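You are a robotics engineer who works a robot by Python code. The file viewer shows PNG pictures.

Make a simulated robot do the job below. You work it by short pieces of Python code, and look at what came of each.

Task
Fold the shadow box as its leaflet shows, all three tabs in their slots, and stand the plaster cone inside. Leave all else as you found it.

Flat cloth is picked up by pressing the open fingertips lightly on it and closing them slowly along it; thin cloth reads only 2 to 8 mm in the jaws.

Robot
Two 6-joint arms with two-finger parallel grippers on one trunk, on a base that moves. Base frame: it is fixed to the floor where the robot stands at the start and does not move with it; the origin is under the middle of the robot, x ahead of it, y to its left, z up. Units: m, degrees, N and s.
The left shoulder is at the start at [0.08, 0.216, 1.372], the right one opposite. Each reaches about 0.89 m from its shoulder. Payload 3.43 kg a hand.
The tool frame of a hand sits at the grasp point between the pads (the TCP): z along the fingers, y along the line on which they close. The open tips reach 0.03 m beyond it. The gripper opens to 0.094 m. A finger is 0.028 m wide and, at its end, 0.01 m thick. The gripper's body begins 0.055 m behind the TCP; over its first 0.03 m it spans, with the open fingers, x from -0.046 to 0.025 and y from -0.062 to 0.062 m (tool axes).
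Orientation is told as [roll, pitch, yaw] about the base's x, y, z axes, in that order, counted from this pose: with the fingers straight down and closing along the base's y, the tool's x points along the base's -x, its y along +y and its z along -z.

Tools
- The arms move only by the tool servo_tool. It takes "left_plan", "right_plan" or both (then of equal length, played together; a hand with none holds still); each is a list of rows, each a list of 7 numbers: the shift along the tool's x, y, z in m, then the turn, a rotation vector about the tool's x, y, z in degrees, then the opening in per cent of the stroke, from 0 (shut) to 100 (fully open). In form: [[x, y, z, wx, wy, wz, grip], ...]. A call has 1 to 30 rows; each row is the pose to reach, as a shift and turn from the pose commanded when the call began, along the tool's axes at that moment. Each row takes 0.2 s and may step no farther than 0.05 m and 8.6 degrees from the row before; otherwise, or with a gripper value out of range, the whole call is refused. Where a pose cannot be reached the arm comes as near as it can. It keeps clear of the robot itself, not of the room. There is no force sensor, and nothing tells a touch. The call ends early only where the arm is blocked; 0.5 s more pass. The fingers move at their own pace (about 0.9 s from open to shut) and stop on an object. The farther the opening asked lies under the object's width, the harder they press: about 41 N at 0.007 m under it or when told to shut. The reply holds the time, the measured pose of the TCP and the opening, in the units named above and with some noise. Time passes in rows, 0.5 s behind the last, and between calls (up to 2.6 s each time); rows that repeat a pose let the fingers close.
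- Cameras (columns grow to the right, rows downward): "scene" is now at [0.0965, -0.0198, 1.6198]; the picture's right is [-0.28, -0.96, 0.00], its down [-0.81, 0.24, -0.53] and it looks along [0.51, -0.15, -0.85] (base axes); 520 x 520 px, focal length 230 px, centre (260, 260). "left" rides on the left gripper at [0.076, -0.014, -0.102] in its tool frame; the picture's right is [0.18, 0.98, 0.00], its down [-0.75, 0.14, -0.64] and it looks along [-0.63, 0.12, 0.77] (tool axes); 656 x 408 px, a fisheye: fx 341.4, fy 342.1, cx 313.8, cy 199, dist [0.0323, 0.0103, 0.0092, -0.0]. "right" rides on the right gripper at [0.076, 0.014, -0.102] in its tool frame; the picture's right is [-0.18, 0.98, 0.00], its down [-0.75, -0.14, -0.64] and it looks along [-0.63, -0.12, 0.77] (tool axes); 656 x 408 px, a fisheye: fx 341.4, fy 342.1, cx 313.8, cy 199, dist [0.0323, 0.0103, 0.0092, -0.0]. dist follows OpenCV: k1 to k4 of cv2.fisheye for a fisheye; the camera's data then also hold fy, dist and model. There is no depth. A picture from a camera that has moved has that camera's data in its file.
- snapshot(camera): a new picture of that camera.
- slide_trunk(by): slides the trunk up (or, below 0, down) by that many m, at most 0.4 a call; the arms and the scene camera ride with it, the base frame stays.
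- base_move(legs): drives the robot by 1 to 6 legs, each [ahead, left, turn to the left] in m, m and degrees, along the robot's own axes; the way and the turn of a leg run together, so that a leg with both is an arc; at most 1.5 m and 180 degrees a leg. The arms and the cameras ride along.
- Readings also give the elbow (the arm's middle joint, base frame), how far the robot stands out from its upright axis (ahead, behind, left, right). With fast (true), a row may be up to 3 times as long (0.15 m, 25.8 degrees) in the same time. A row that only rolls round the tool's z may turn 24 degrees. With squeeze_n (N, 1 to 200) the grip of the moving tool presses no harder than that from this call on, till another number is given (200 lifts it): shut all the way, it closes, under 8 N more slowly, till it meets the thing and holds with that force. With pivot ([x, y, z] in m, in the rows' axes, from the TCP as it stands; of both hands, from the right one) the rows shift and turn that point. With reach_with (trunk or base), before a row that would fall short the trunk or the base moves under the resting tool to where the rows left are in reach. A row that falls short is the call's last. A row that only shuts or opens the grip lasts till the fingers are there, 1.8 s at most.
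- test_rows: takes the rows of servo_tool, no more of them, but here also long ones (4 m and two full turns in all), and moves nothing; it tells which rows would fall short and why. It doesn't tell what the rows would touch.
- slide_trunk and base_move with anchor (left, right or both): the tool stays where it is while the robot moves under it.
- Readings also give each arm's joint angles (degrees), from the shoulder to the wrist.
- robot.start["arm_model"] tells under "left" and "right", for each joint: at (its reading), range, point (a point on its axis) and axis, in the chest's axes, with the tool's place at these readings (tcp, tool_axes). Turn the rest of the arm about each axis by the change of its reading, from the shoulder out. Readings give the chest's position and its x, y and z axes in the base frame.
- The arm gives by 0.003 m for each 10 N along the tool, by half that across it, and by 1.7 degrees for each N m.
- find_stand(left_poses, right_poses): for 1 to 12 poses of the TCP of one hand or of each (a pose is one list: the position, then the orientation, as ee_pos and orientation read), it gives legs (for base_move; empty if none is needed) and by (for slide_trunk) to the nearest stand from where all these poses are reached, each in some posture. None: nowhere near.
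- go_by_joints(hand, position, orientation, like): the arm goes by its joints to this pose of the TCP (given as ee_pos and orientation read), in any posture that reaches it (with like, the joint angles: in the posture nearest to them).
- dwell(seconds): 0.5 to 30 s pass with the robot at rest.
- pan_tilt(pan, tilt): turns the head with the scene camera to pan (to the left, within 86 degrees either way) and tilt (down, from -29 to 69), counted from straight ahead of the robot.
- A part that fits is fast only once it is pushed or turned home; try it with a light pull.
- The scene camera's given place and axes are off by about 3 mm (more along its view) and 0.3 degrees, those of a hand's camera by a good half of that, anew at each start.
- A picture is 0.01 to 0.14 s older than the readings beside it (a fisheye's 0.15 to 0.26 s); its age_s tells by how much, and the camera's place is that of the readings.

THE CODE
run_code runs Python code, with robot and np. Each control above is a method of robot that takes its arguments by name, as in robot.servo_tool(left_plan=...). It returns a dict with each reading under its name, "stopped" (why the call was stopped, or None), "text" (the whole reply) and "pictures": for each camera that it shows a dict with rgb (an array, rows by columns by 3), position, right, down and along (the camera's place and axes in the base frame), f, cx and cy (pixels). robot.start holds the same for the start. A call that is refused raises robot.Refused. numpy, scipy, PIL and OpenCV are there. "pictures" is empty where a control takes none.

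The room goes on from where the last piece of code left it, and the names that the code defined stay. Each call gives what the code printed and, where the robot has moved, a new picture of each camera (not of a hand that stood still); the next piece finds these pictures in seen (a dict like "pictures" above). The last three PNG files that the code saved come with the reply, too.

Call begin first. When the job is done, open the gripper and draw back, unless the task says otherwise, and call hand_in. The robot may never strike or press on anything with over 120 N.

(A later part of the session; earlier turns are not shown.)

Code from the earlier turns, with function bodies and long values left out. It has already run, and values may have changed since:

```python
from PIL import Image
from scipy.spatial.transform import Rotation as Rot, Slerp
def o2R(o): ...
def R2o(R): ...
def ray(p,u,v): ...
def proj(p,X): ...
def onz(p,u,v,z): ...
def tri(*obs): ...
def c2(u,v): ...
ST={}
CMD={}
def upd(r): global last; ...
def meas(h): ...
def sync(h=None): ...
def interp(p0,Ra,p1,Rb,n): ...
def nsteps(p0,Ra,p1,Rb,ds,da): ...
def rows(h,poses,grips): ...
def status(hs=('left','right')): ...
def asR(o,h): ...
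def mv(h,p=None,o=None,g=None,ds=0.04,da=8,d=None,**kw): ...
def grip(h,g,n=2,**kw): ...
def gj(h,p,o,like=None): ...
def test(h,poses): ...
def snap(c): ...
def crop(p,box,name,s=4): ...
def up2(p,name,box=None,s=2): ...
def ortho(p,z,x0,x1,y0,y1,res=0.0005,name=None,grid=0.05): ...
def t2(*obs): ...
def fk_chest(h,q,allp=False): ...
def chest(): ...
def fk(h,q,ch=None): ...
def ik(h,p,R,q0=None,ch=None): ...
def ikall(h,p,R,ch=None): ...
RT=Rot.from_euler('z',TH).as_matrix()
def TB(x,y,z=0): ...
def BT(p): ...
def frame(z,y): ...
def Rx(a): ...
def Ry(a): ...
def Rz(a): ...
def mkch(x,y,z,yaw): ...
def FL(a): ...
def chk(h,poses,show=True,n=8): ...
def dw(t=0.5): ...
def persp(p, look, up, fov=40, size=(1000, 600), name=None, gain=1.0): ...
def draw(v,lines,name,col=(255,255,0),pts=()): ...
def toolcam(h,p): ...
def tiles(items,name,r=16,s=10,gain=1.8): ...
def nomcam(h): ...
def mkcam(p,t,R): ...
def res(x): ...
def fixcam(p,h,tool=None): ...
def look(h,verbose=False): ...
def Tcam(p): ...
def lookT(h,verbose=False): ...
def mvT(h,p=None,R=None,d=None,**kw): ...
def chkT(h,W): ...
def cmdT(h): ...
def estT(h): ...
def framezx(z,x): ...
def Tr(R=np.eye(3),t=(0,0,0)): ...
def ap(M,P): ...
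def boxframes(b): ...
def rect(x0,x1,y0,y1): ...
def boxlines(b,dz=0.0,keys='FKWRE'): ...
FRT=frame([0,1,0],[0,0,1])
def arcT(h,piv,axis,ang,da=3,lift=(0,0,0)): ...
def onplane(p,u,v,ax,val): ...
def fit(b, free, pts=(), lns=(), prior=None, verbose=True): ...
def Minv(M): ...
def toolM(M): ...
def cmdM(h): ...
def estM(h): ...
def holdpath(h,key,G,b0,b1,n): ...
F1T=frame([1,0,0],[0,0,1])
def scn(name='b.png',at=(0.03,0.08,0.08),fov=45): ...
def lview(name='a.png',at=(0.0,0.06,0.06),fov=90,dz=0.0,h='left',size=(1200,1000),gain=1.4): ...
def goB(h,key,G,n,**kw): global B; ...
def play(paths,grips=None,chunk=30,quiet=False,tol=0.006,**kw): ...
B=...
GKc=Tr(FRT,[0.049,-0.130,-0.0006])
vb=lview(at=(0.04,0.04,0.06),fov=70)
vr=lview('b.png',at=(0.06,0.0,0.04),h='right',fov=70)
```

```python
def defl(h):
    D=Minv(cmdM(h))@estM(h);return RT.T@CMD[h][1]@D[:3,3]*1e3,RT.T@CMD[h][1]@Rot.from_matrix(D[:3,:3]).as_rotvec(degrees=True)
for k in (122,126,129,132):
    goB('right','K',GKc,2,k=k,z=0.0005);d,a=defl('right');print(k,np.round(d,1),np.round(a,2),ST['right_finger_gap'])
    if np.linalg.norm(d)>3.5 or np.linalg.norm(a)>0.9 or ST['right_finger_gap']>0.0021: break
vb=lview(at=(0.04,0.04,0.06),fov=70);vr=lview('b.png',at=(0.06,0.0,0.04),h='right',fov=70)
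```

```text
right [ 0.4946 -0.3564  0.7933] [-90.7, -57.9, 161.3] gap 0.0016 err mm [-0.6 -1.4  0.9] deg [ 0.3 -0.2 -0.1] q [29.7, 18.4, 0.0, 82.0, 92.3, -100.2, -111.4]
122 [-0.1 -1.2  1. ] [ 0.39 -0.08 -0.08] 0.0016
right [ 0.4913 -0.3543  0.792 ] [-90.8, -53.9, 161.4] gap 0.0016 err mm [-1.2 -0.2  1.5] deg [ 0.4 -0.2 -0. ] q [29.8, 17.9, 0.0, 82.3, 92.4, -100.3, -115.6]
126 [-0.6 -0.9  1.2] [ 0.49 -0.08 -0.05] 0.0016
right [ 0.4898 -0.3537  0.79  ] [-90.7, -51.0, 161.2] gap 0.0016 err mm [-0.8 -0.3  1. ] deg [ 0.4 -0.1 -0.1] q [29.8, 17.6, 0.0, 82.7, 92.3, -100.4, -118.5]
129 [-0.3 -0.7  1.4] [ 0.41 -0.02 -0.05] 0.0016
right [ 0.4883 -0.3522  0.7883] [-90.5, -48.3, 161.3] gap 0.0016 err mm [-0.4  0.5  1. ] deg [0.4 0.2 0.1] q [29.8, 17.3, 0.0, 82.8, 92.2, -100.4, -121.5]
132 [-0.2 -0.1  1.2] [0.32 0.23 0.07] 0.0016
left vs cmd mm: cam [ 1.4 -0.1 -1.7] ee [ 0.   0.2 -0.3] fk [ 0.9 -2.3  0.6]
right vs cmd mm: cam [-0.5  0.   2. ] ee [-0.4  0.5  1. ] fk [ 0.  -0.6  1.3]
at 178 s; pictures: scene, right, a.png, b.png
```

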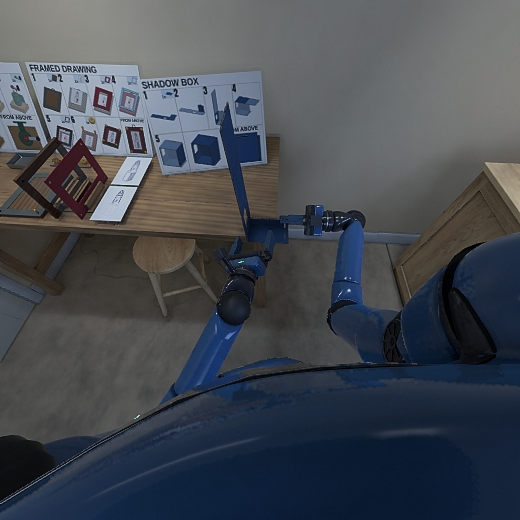

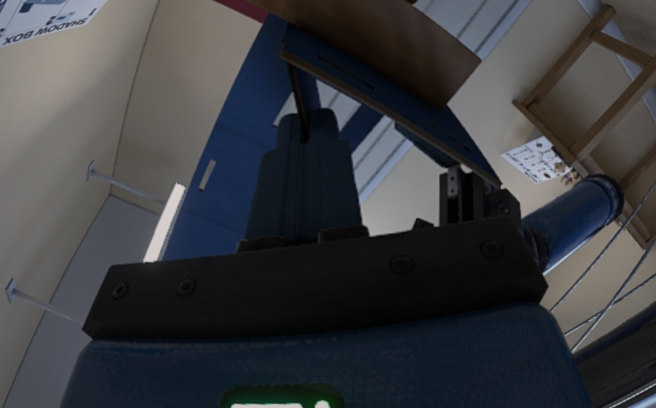

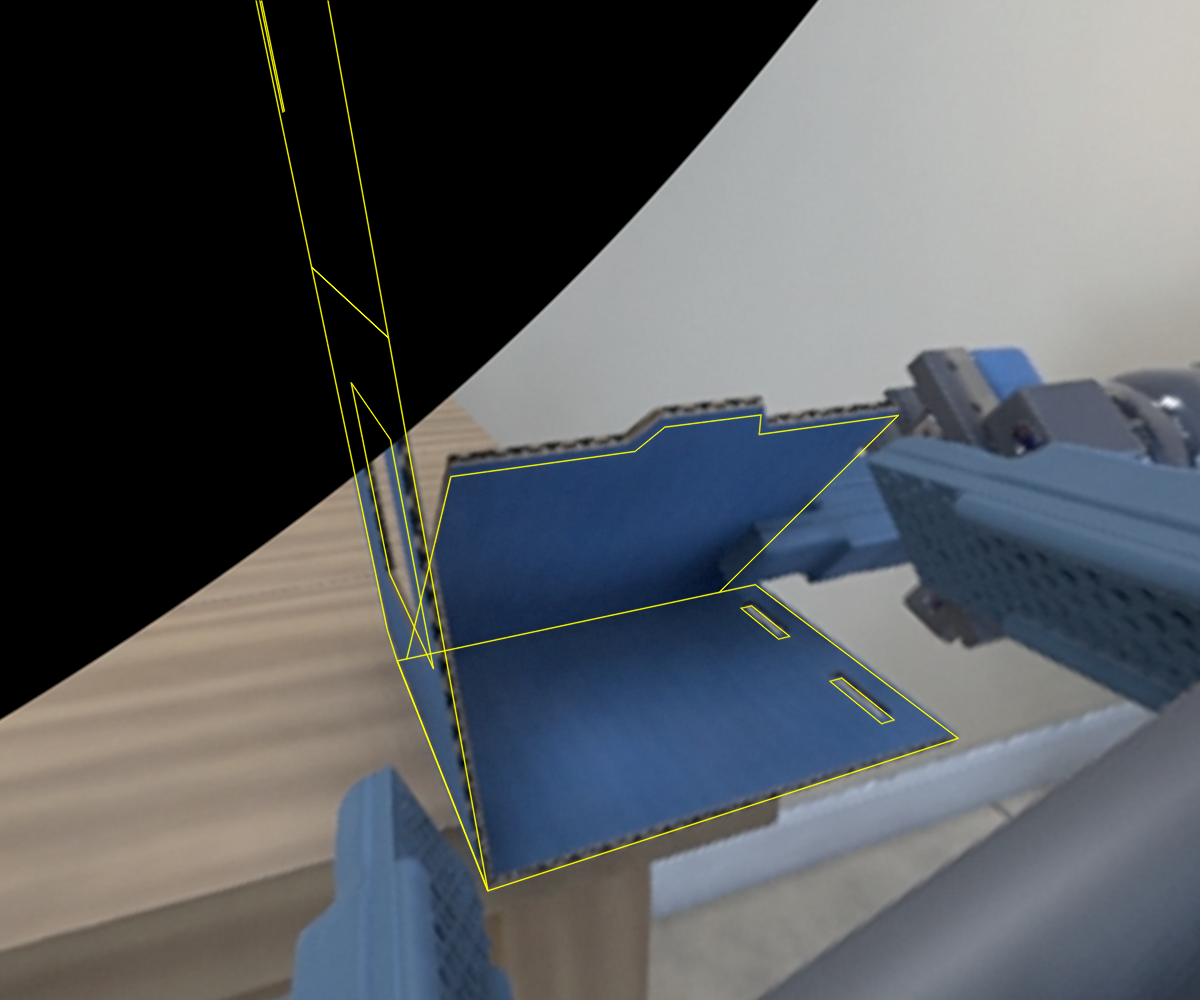

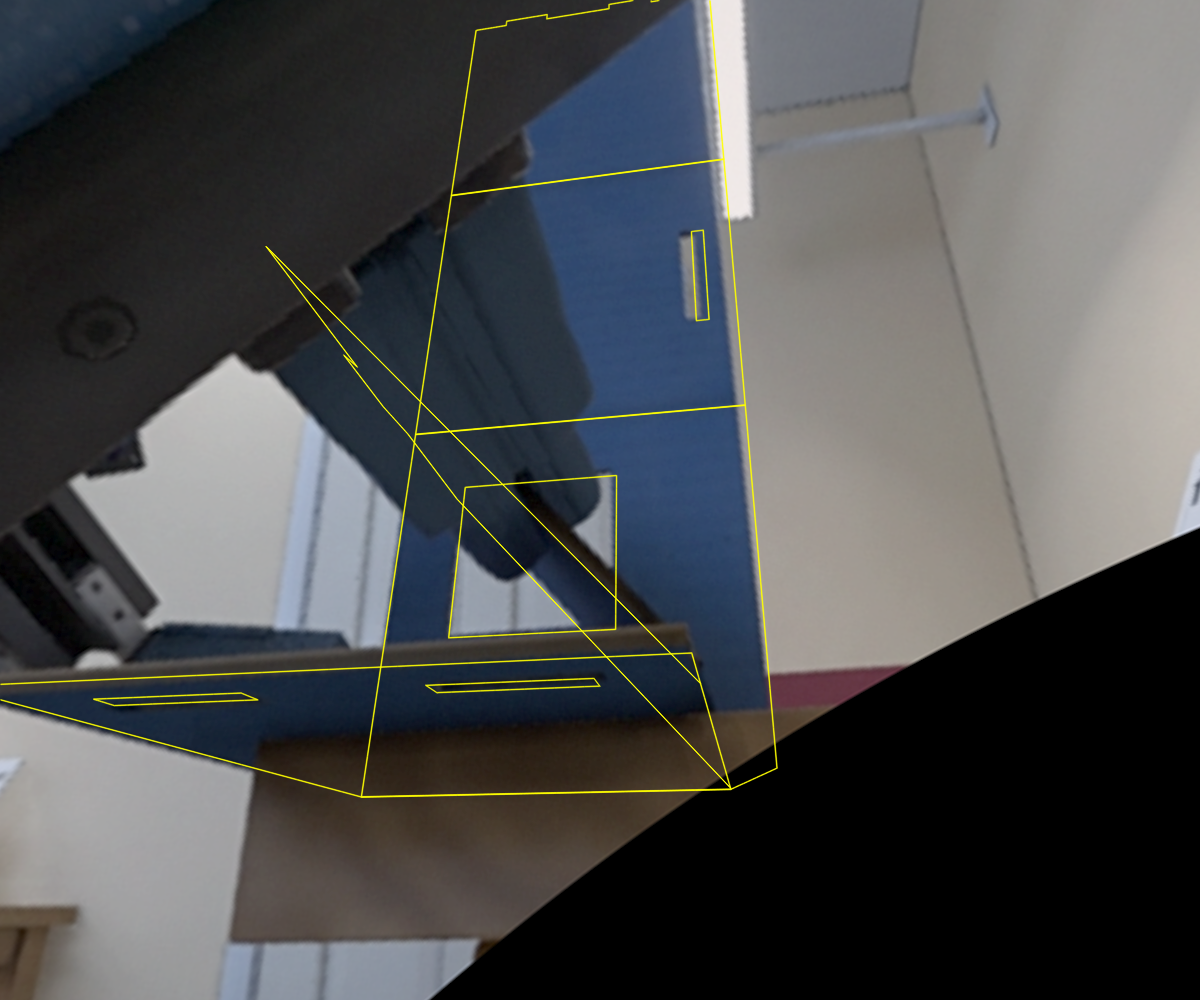

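```python
goB('right','K',GKc,12,k=88,z=0.0008);dw()
B['z']=0.002
GKc=Minv(boxframes(B)['K'])@cmdM('right')
FRo=frame([1,0,0],[0,0,-1])
GRc=Tr(FRo,[-0.006,0.095,0])
Mpre=boxframes(B)['R']@Tr(FRo,[-0.05,0.095,0])
W=[([-0.085,0.10,0.14],F1T),(Mpre[:3,3],Mpre[:3,:3])]
chkT('left',W+[(M[:3,3],M[:3,:3]) for M in [boxframes(dict(B,w=w,r=r))['R']@GRc for w,r in((85,0),(82,50),(76,110),(90,90))]])
```

```text
right [ 0.5214 -0.3655  0.8007] [105.1, -87.9, -34.4] gap 0.0016 err mm [-0.  -1.4  1. ] deg [ 0.5 -0.2 -0.1] q [29.1, 23.3, 0.0, 75.8, 92.1, -99.6, -78.6]
[-49  -3 128 -45 -44 -55] margin 19 min|j6| 39 res 0.0
[-46   6 134 -33 -55  26] margin 13 min|j6| 45 res 0.0
[-43  11 127 -30 -52  25] margin 14 min|j6| 52 res 0.0
[-52  13 119 -44 -51 -11] margin 21 min|j6| 51 res 0.0
[-54   8 109 -57 -43 -47] margin 29 min|j6| 43 res 0.0
[-58  11 107 -59 -46 -41] margin 39 min|j6| 43 res 0.0
left hand would fall short: row 6 (row 6: the arm would meet the robot's body; short by 0.007 m and 1.0 degrees; no clear posture reaches the last pose from here; it does with the base -0.071 m ahead and 0.071 to the left; it does with the tool turned by [-4.0, -10.0, -11.0] degrees about the base axes; with reach_with the robot looks for a place from which the rows are in reach)
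at 181 s; pictures: scene, right
```

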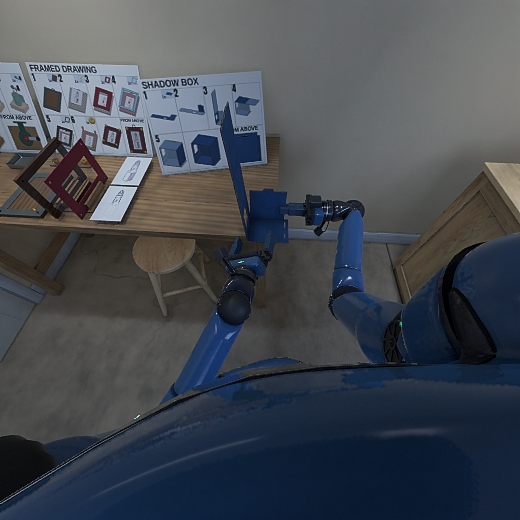

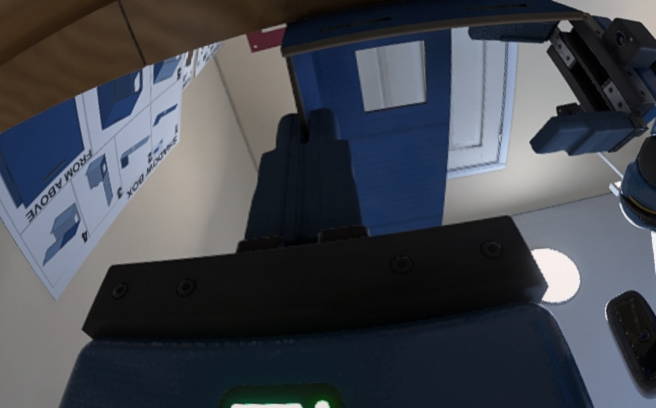

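```python
GRc=Tr(Rz(15)@FRo,[-0.005,0.075,0])
Mpre=boxframes(B)['R']@GRc@Tr(t=[0,0,-0.05])
W=[([-0.085,0.10,0.14],F1T),(Mpre[:3,3],Mpre[:3,:3])]
chkT('left',W+[(M[:3,3],M[:3,:3]) for M in [boxframes(dict(B,w=w,r=r))['R']@GRc for w,r in((85,0),(82,50),(76,110),(90,90),(95,90))]])
print(np.round(Mpre,3))
```

```text
[-49  -3 128 -45 -44 -55] margin 19 min|j6| 39 res 0.0
[-47  -2 125 -63 -32  56] margin 19 min|j6| 31 res 0.0
[-43   6 119 -56 -30  51] margin 23 min|j6| 30 res 0.0
[-45   6 117 -36 -26 -12] margin 29 min|j6| 25 res 0.0
[-44   4 115 -19 -32 -79] margin 30 min|j6| 26 res 0.0
[-48   6 113 -26 -32 -67] margin 32 min|j6| 32 res 0.0
[-49   7 112 -28 -34 -70] margin 34 min|j6| 33 res 0.0
every row is in reach
[[ 0.259 -0.005  0.966 -0.076]
 [-0.083  0.996  0.028  0.109]
 [-0.962 -0.088  0.258  0.183]
 [ 0.     0.     0.     1.   ]]
at 181 s; pictures: scene
```

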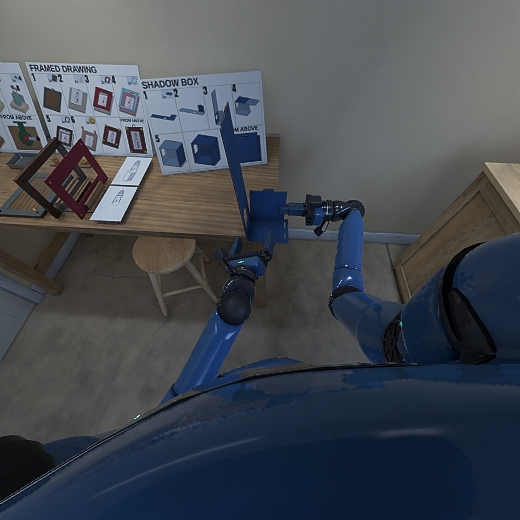

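```python
mvT('left',*W[0],g=50);mvT('left',*W[1]);dw()
vb=lview(at=(0.0,0.1,0.19),fov=70)
```

```text
left [ 0.4116 -0.1803  0.8903] [90.2, 0.1, -109.6] gap 0.0471 err mm [0.3 0.1 0.3] deg [ 0.  -0.2 -0.1] q [-48.8, -2.7, 0.0, 127.5, -44.6, -44.0, -54.8]
left [ 0.4237 -0.1765  0.9329] [-161.6, -74.1, 143.0] gap 0.0471 err mm [ 1.2 -1.4 -0.5] deg [ 0.  -0.1 -0. ] q [-47.0, -1.6, 0.0, 124.3, -63.1, -31.7, 56.1]
left vs cmd mm: cam [ 0.1  1.4 -2.7] ee [ 1.1 -1.5 -0.6] fk [ 0.3 -1.4 -0.6]
at 187 s; pictures: scene, left, a.png
```

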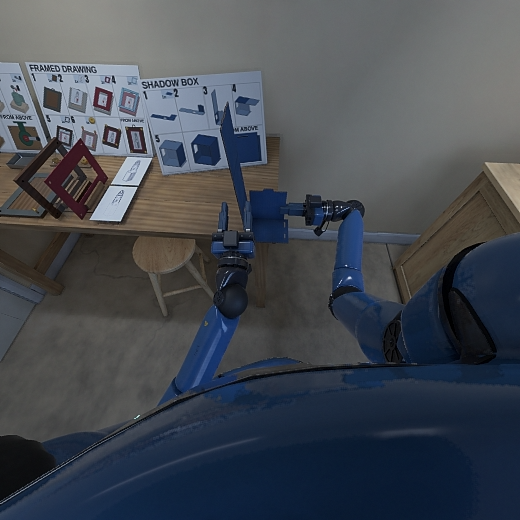

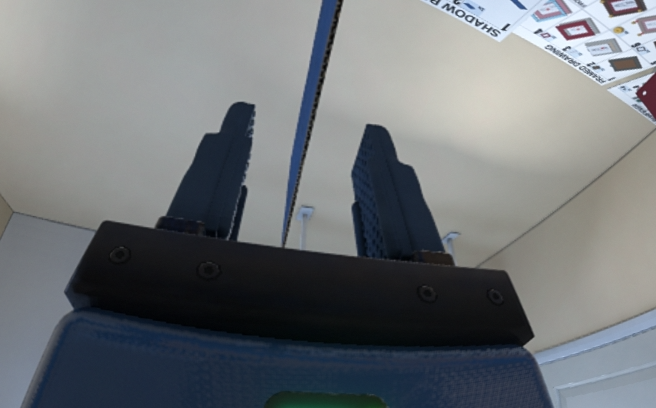

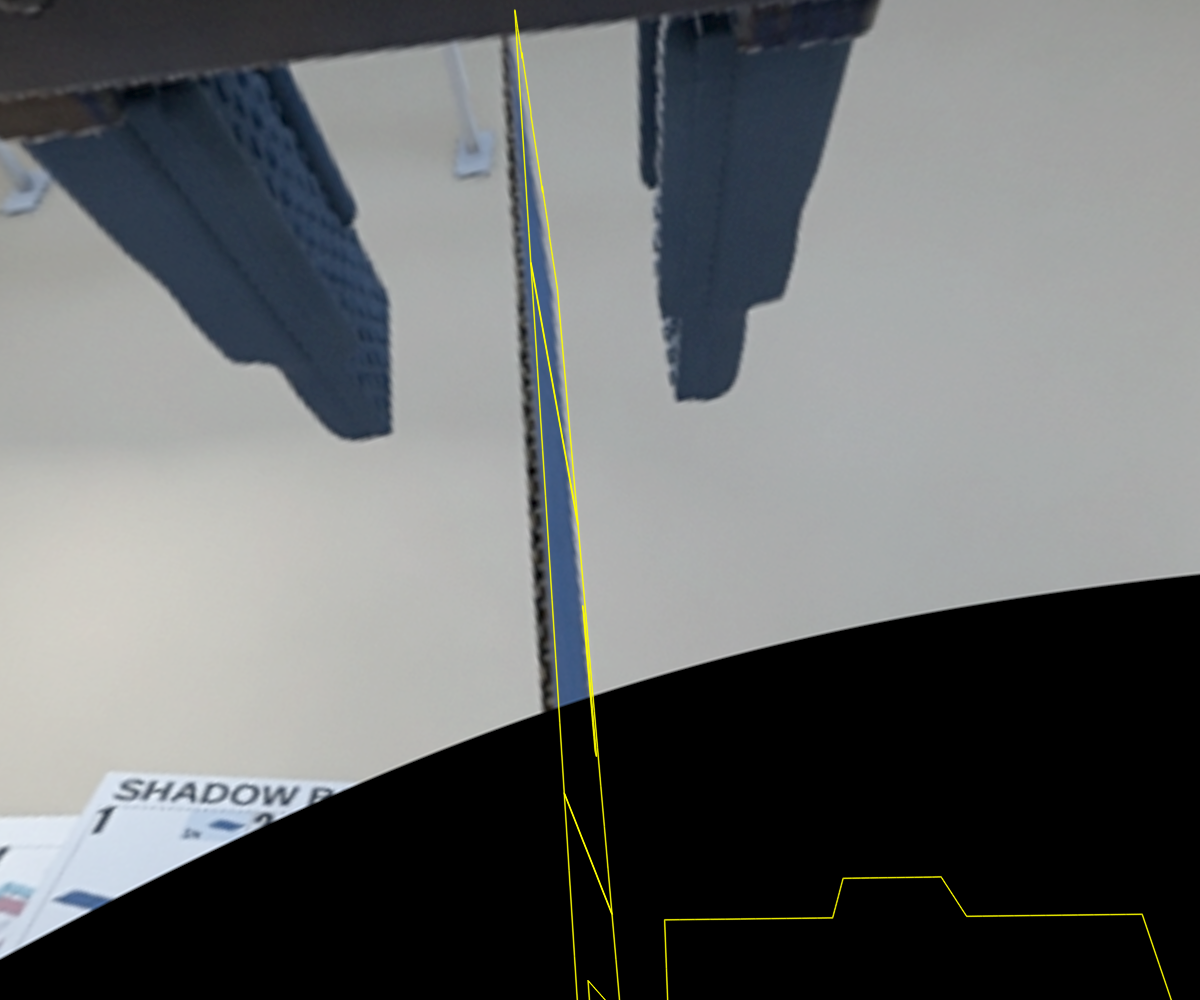

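```python
B['w']=84.6
mv('left',*toolM(boxframes(B)['R']@GRc),ds=0.01);grip('left',12,quiet=True);grip('left',0);dw()
print(defl('left'),defl('right'))
def goB2(n,quiet=False,**kw):
    global B
    Bn=dict(B,**kw);P={'left':holdpath('left','R',GRc,B,Bn,n)}
    if any(k in kw for k in('k','x','y','z','yaw')): P['right']=holdpath('right','K',GKc,B,Bn,n)
    play(P,quiet=quiet);B=Bn
goB2(20,r=65);dw();print(defl('left'),defl('right'))
vb=lview(at=(0.05,0.03,0.1),fov=80);vr=lview('c.png',at=(0.04,0.03,0.08),h='right',fov=90);vs=scn()
```

```text
left [ 0.4695 -0.1891  0.9459] [-159.7, -73.8, 141.2] gap 0.0471 err mm [ 0.6 -0.4 -0.2] deg [-0.2 -0.2 -0. ] q [-43.0, 5.6, 0.0, 118.4, -56.4, -29.6, 51.3]
left [ 0.4693 -0.1892  0.9457] [-159.8, -73.9, 141.4] gap 0.0018 err mm [ 0.4 -0.5 -0.4] deg [-0.1 -0.1  0.1] q [-43.0, 5.6, 0.0, 118.4, -56.6, -29.5, 51.5]
(array([ 0.5546, -0.2967,  0.1172]), array([-0.0708, -0.2205, -0.038 ])) (array([ 0.6542, -0.937 ,  1.2086]), array([ 0.5135, -0.0491, -0.1023]))
left [ 0.4436 -0.2575  0.9089] [98.6, -29.0, -126.8] gap 0.0018 err mm [-1.7 -1.  -0.5] deg [ 0.2 -0.1 -0.4] q [-46.0, 6.1, 0.0, 115.7, -30.1, -27.3, -35.2]
(array([-0.7293, -1.3717, -0.1313]), array([ 0.23  , -0.0668, -0.3553])) (array([ 0.7529, -0.4458,  1.2901]), array([ 0.4194, -0.3425, -0.01  ]))
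left vs cmd mm: cam [-0.7  0.1 -3.3] ee [-1.8 -1.  -0.6] fk [-0.5 -1.1  0.4]
right vs cmd mm: cam [ 0.6 -0.2  1.2] ee [ 0.1 -0.9  1. ] fk [ 1.  -0.5  1.6]
at 196 s; pictures: scene, left, a.png, c.png, b.png
```

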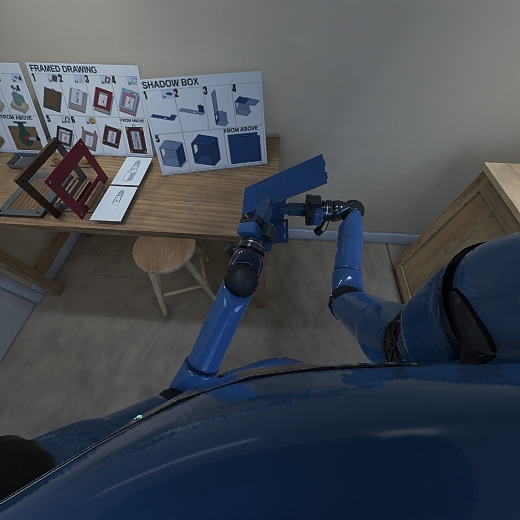

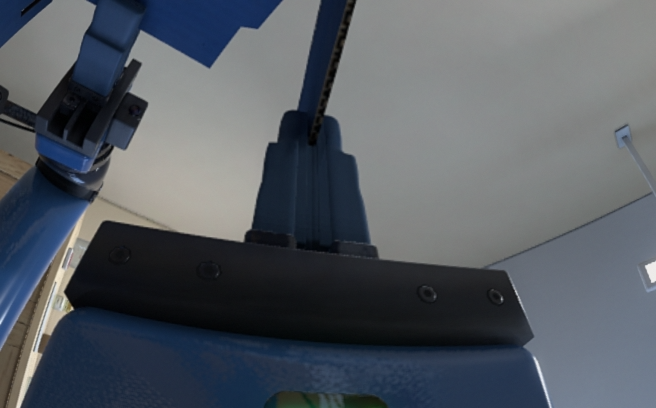

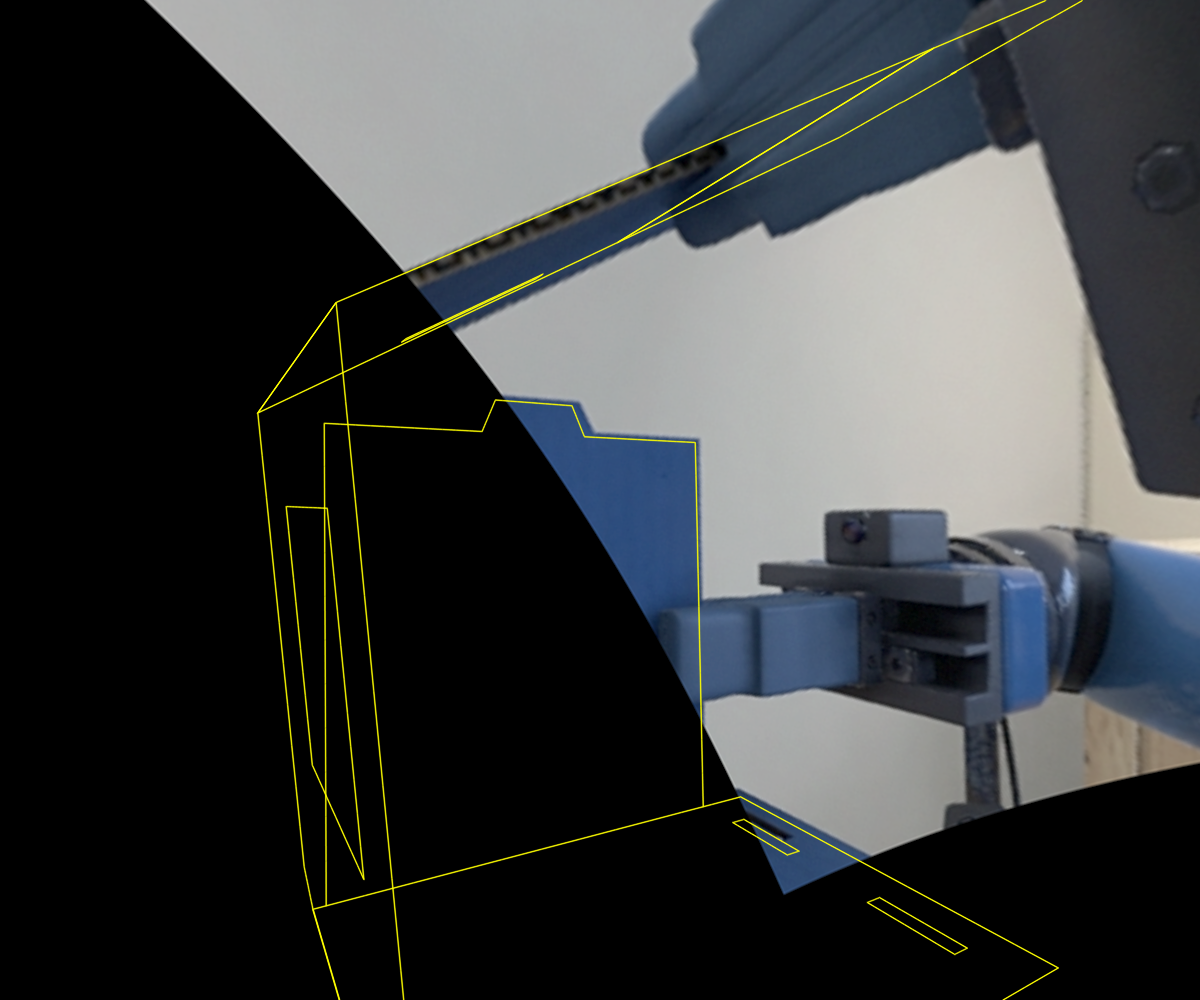

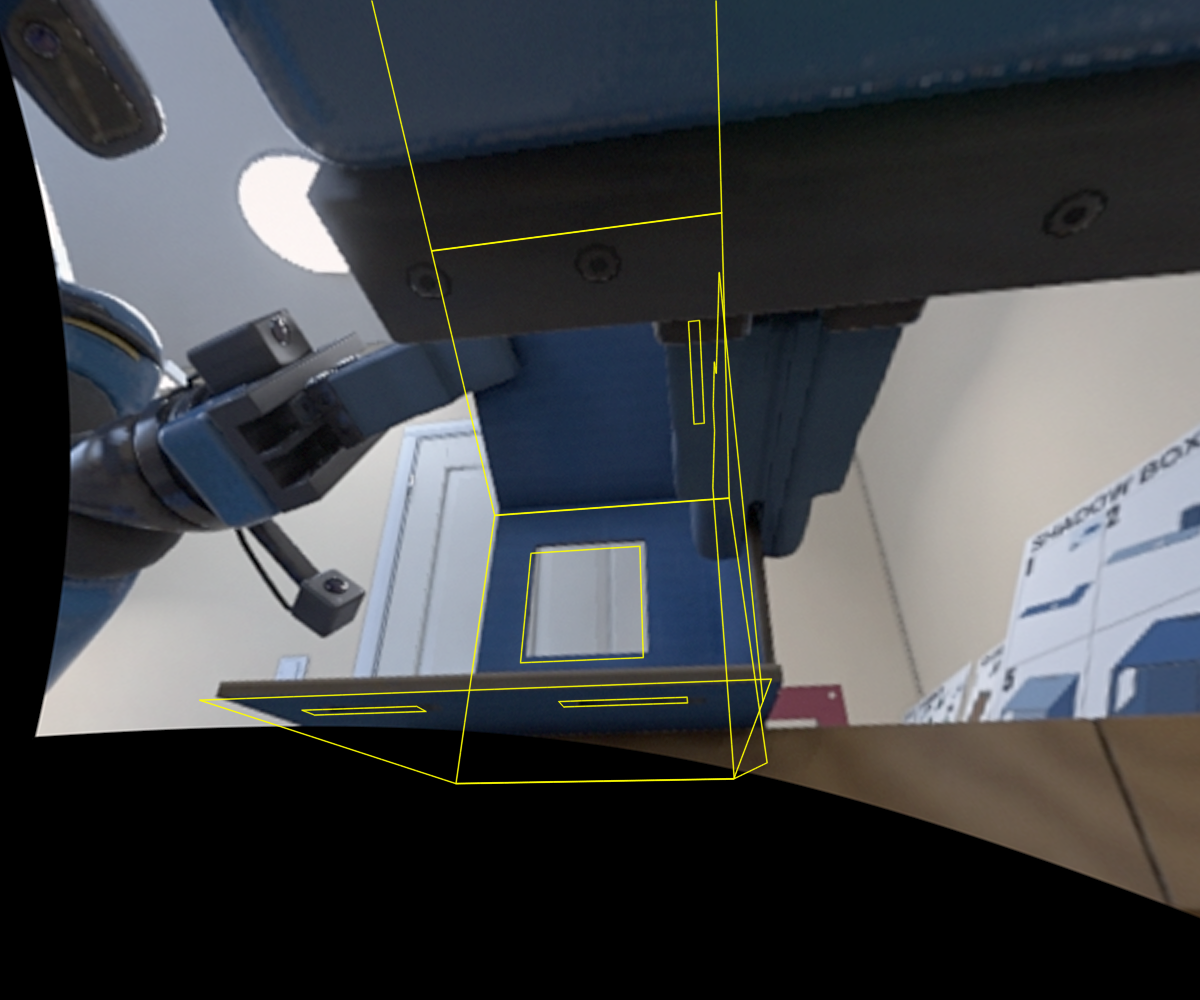

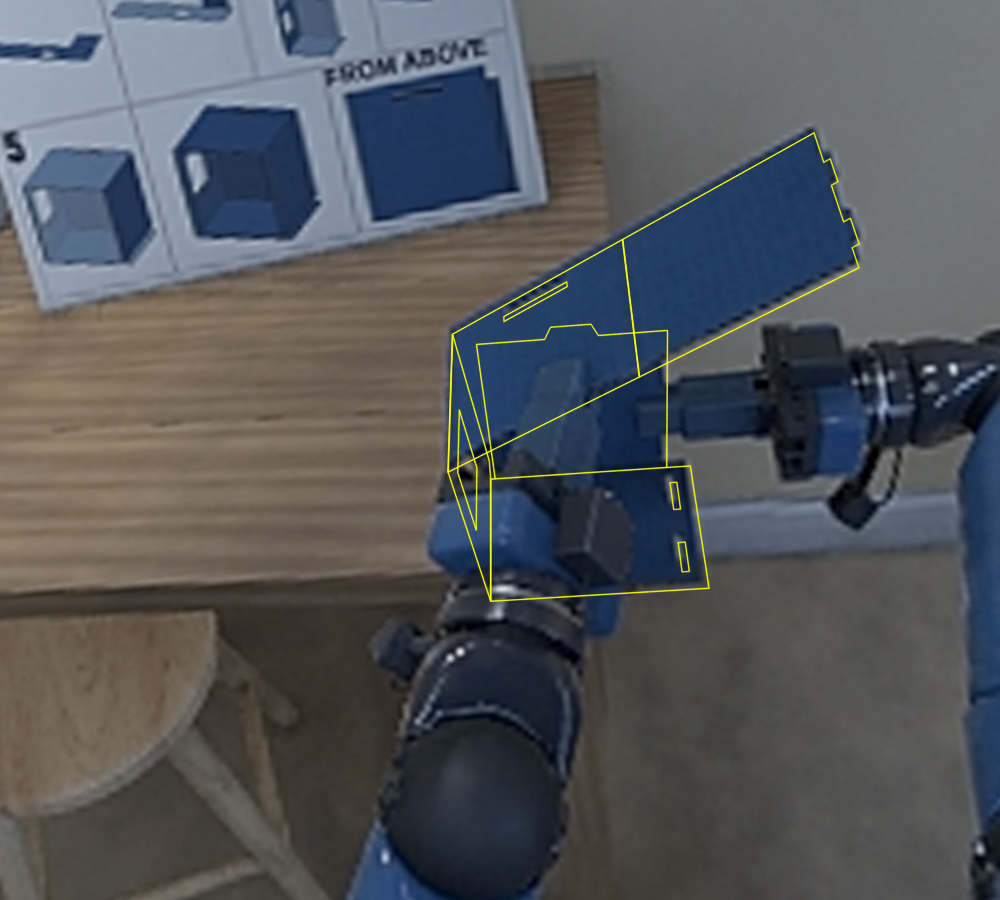

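```python
goB2(6,k=71,w=78,r=75)
goB2(10,r=103,w=77);dw();print(defl('left'),defl('right'))
vb=lview(at=(0.05,-0.02,0.08),fov=70);vs=scn()
```

```text
left [ 0.4481 -0.2468  0.9033] [97.2, -26.0, -126.1] gap 0.0018 err mm [-1.  -1.2 -0.1] deg [ 0.2  0.2 -0.3] q [-44.1, 5.1, 0.0, 116.6, -24.7, -27.2, -42.9]
right [ 0.5345 -0.3693  0.7981] [91.1, -71.7, -20.5] gap 0.0016 err mm [-0.  -0.6  1.1] deg [ 0.1 -0.8 -0.3] q [28.8, 25.6, 0.0, 71.9, 91.6, -99.4, -64.1]
left [ 0.446  -0.2511  0.869 ] [89.5, 0.3, -124.8] gap 0.0018 err mm [-1.   0.3  0.1] deg [ 0.5  0.2 -0.6] q [-44.1, 4.4, 0.0, 115.6, -18.0, -31.9, -74.7]
(array([-0.8917, -0.4185,  0.2962]), array([ 0.4598,  0.4909, -0.5546])) (array([ 0.3166, -0.505 ,  1.4076]), array([ 0.3832, -0.694 , -0.0742]))
left vs cmd mm: cam [-1.7  1.6 -1.5] ee [-0.9  0.3  0.1] fk [-1.  -0.5  0.5]
at 200 s; pictures: scene, right, left, a.png, b.png
```

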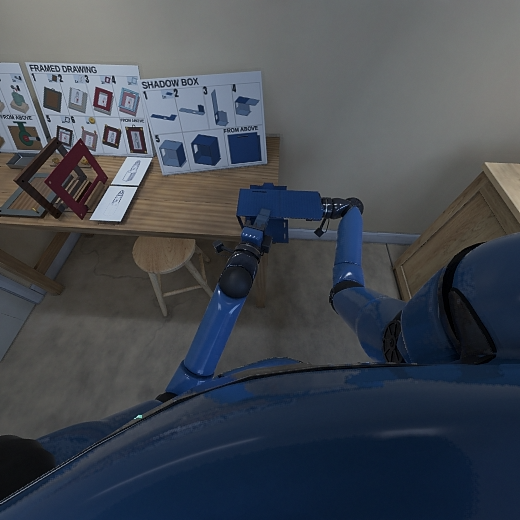

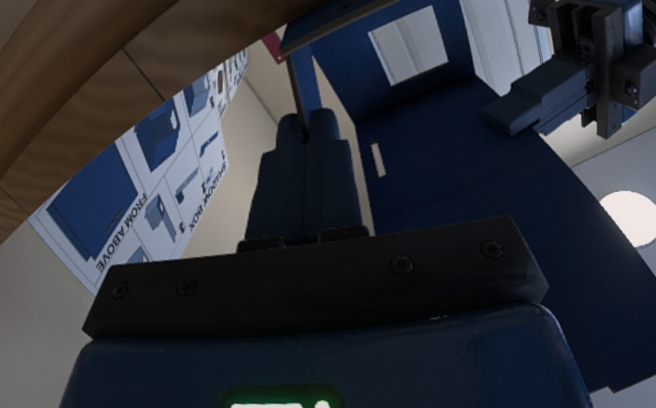

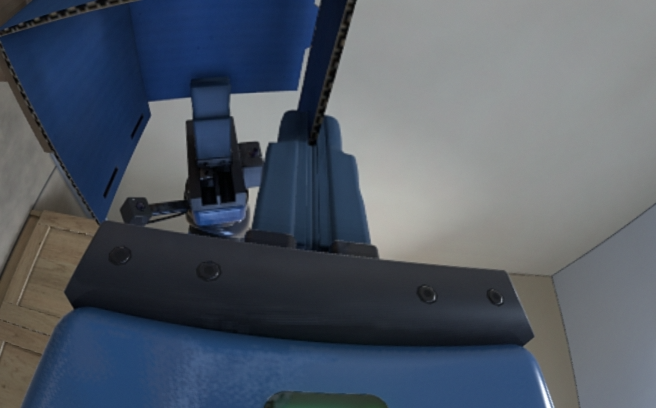

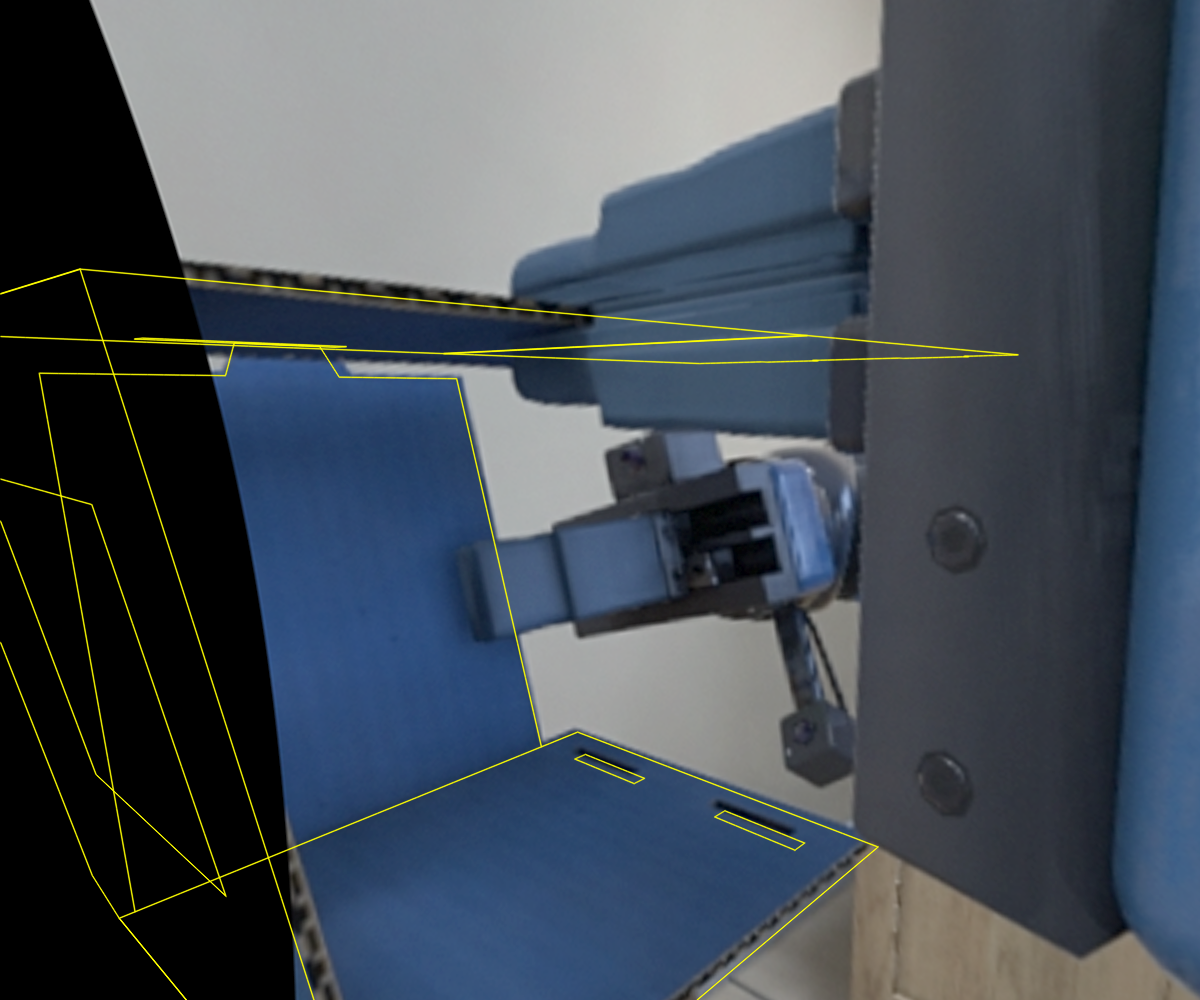

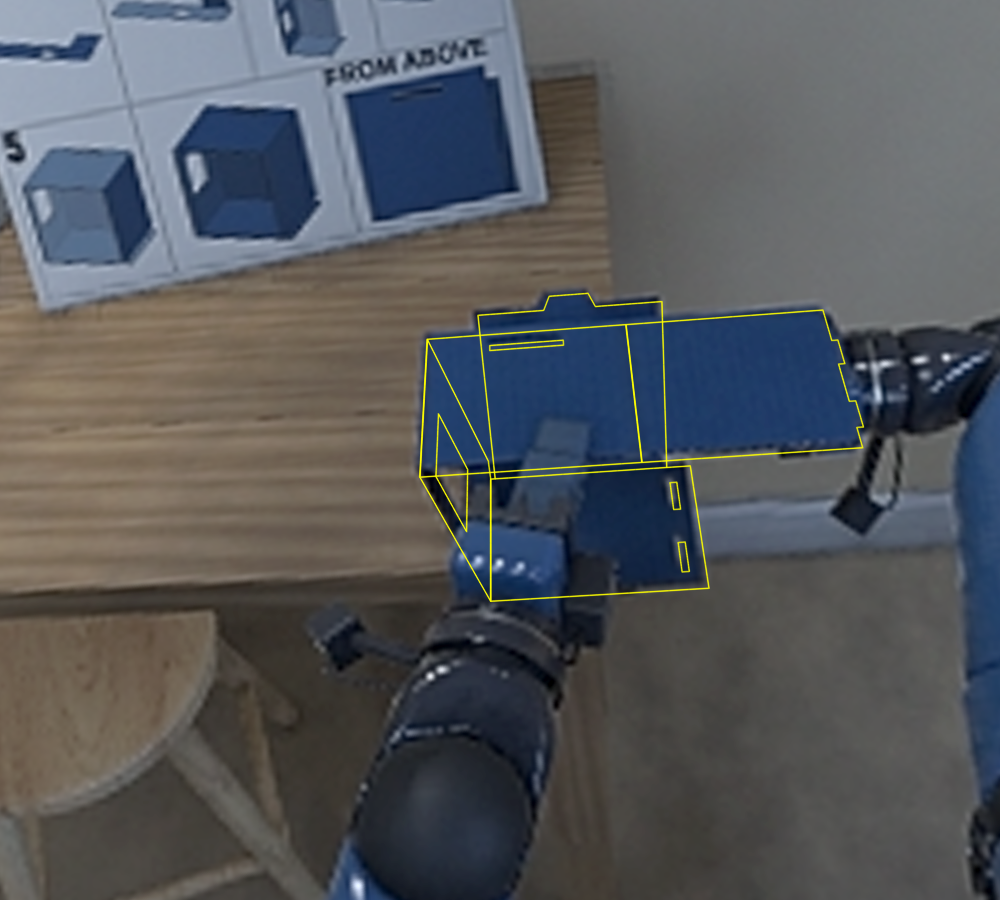

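```python
goB2(4,r=110,w=74);dw(1.0);print(defl('left'),defl('right'))
goB2(10,r=76,w=82)
goB2(6,k=90)
goB2(4,w=90,r=76);dw();print(defl('left'),defl('right'))
vb=lview(at=(0.07,0.02,0.1),fov=60);vr=lview('c.png',at=(0.04,0.03,0.08),h='right',fov=90);vs=scn()
```

```text
left [ 0.4469 -0.2458  0.8636] [88.5, 4.1, -125.1] gap 0.002 err mm [-2.2 -0.3  1.5] deg [ 0.5  0.2 -0.8] q [-43.1, 3.8, 0.0, 115.6, -15.8, -31.9, -80.4]
(array([-1.2017, -0.8818,  0.947 ]), array([ 0.3506,  0.32  , -0.7565])) (array([ 0.3804, -0.5355,  1.4076]), array([ 0.3663, -0.6944, -0.2716]))
left [ 0.4441 -0.2561  0.8989] [95.6, -20.8, -125.3] gap 0.0015 err mm [-1.4 -0.1 -0. ] deg [ 0.5  0.  -0.1] q [-45.5, 5.7, 0.0, 115.9, -25.6, -28.8, -47.4]
left [ 0.4443 -0.2561  0.8989] [95.6, -20.9, -125.3] gap 0.0015 err mm [-1.2 -0.1 -0. ] deg [ 0.5  0.1 -0.1] q [-45.5, 5.7, 0.0, 115.9, -25.7, -28.8, -47.3]
right [ 0.5202 -0.3634  0.8012] [-126.4, -89.5, -162.8] gap 0.0016 err mm [0.4 0.2 1.4] deg [ 0.1 -0.5 -0. ] q [29.0, 23.0, 0.0, 76.6, 91.9, -99.8, -80.5]
left [ 0.4388 -0.2754  0.8896] [93.2, -13.3, -124.8] gap 0.0015 err mm [-0.1 -0.6 -0.5] deg [ 0.4  0.3 -0.3] q [-48.0, 6.8, 0.0, 114.3, -28.2, -30.9, -52.6]
(array([-0.136 , -0.8868,  0.2413]), array([ 0.1837,  0.3349, -0.2064])) (array([ 0.3941, -0.2296,  1.0863]), array([ 0.446 , -0.2356,  0.1002]))
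left vs cmd mm: cam [-0.8  2.2 -1.1] ee [-0.3 -0.5 -0.5] fk [-0.6 -1.1  1. ]
right vs cmd mm: cam [ 0.8 -0.6  1. ] ee [0.5 0.2 1. ] fk [ 0.1 -0.9  1.2]
at 208 s; pictures: scene, right, left, a.png, c.png, b.png
```

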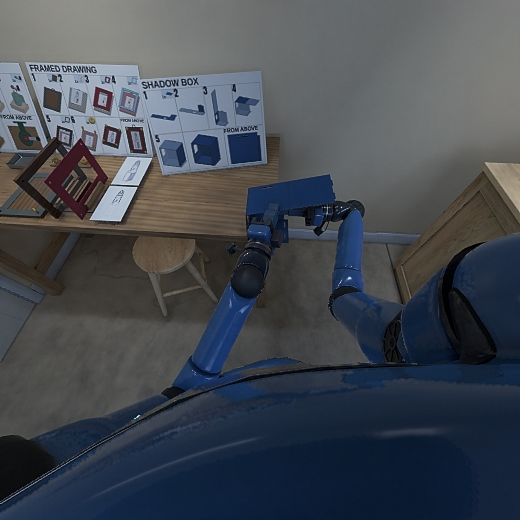

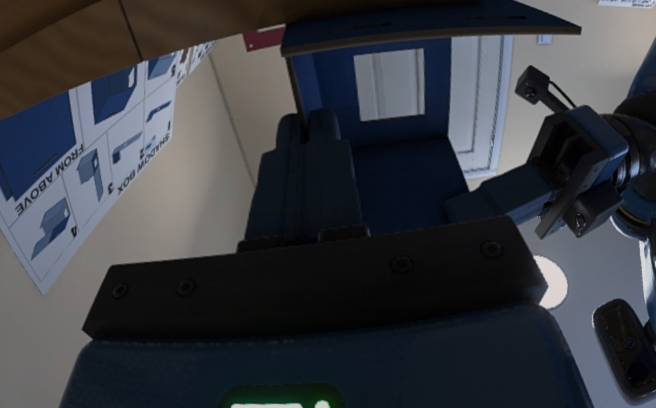

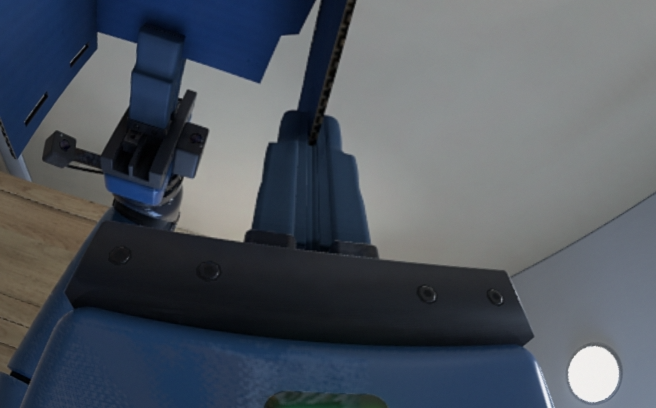

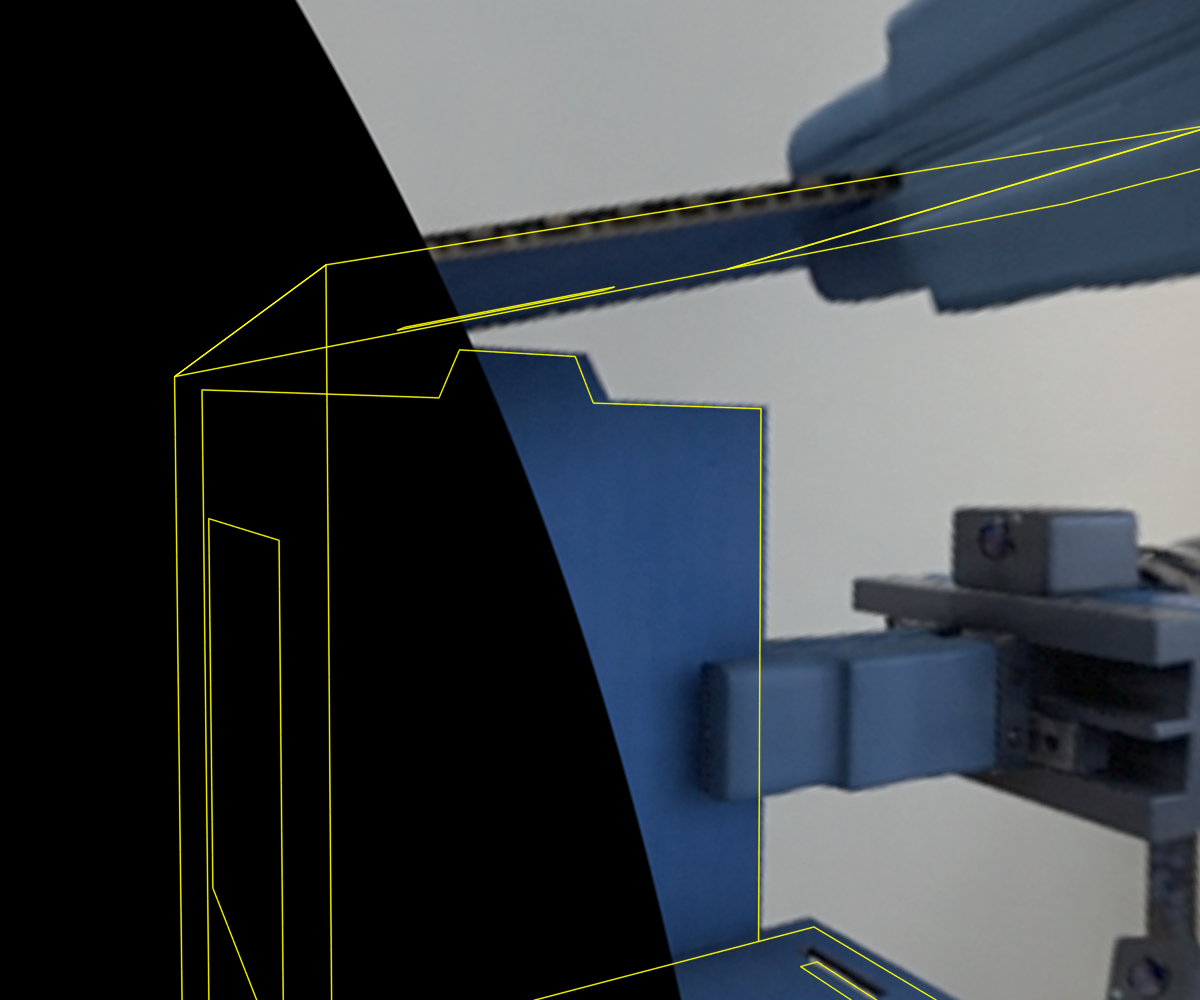

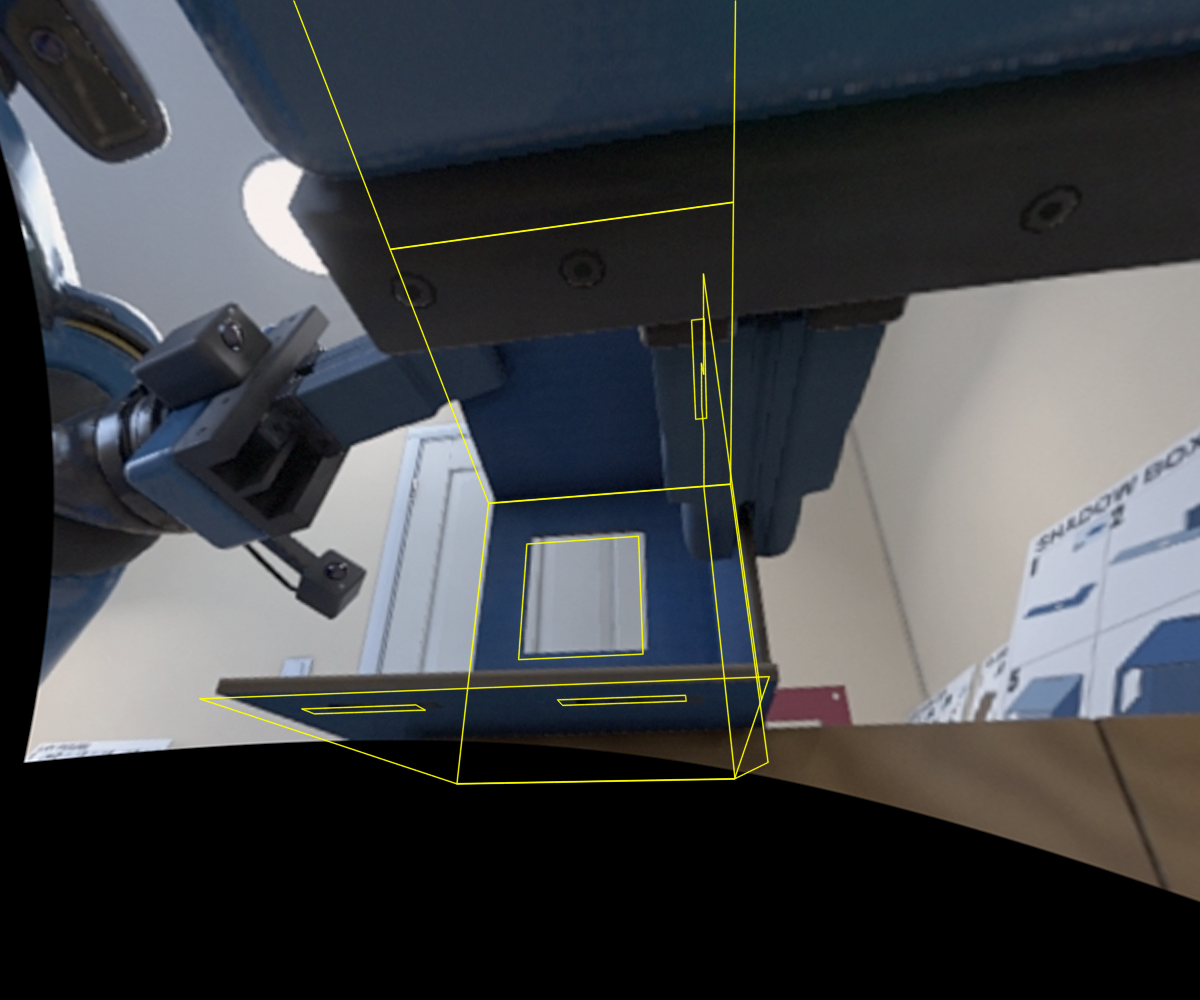

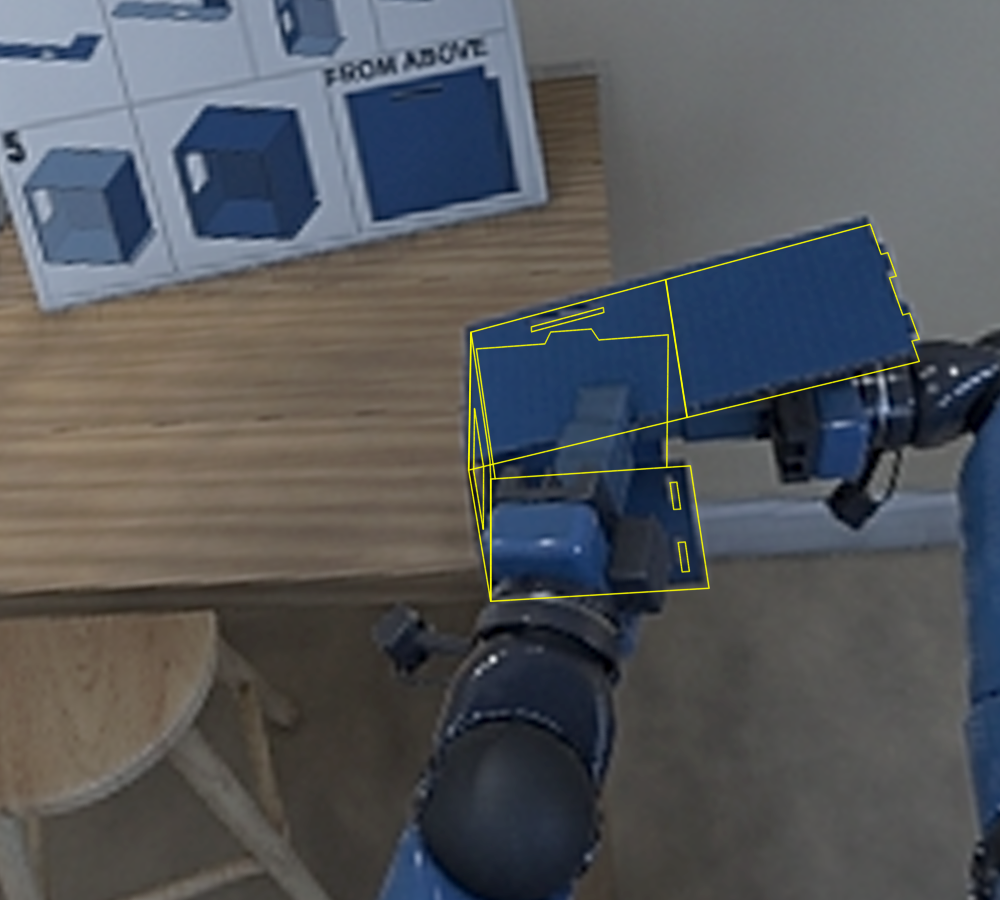

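```python
def pd(tag=''):
    a,b=defl('left');c,d=defl('right');print(tag,'L',np.round(a,1),np.round(b,2),ST['left_finger_gap'],'| R',np.round(c,1),np.round(d,2),ST['right_finger_gap'])
def tabview():
    Pb=lookT('left');at=ap(boxframes(B)['K'],[0.117,-0.075,0]);v=persp(Pb,at,[0,0,1],32,(1300,330),gain=1.8);return v
goB2(2,k=89.5,quiet=True);pd()
T=[]
for r in(80,82,84):
    goB2(2,r=r,quiet=True);dw();pd(r);T.append(tabview()['rgb'])
Image.fromarray(np.vstack(T)).save('a.png')
```

```text
L [-0.4 -1.  -0.1] [ 0.34  0.26 -0.31] 0.0015 | R [0.1 0.4 1.4] [ 0.24 -0.69  0.14] 0.0016
80 L [-0.8 -0.6  1.2] [-0.32  0.12 -0.42] 0.0015 | R [ 0.3 -0.2  1.3] [ 0.42 -0.62  0.1 ] 0.0016
82 L [-1.6 -1.   3.3] [-1.44 -0.12 -0.52] 0.0019 | R [0.3 0.  0.7] [ 0.62 -0.82  0.16] 0.0016
84 L [-1.5 -1.   5.4] [-2.15 -0.48 -0.51] 0.002 | R [ 0.3 -0.1  0.3] [ 1.01 -0.85 -0.12] 0.0018
at 212 s; pictures: scene, right, left, a.png
```

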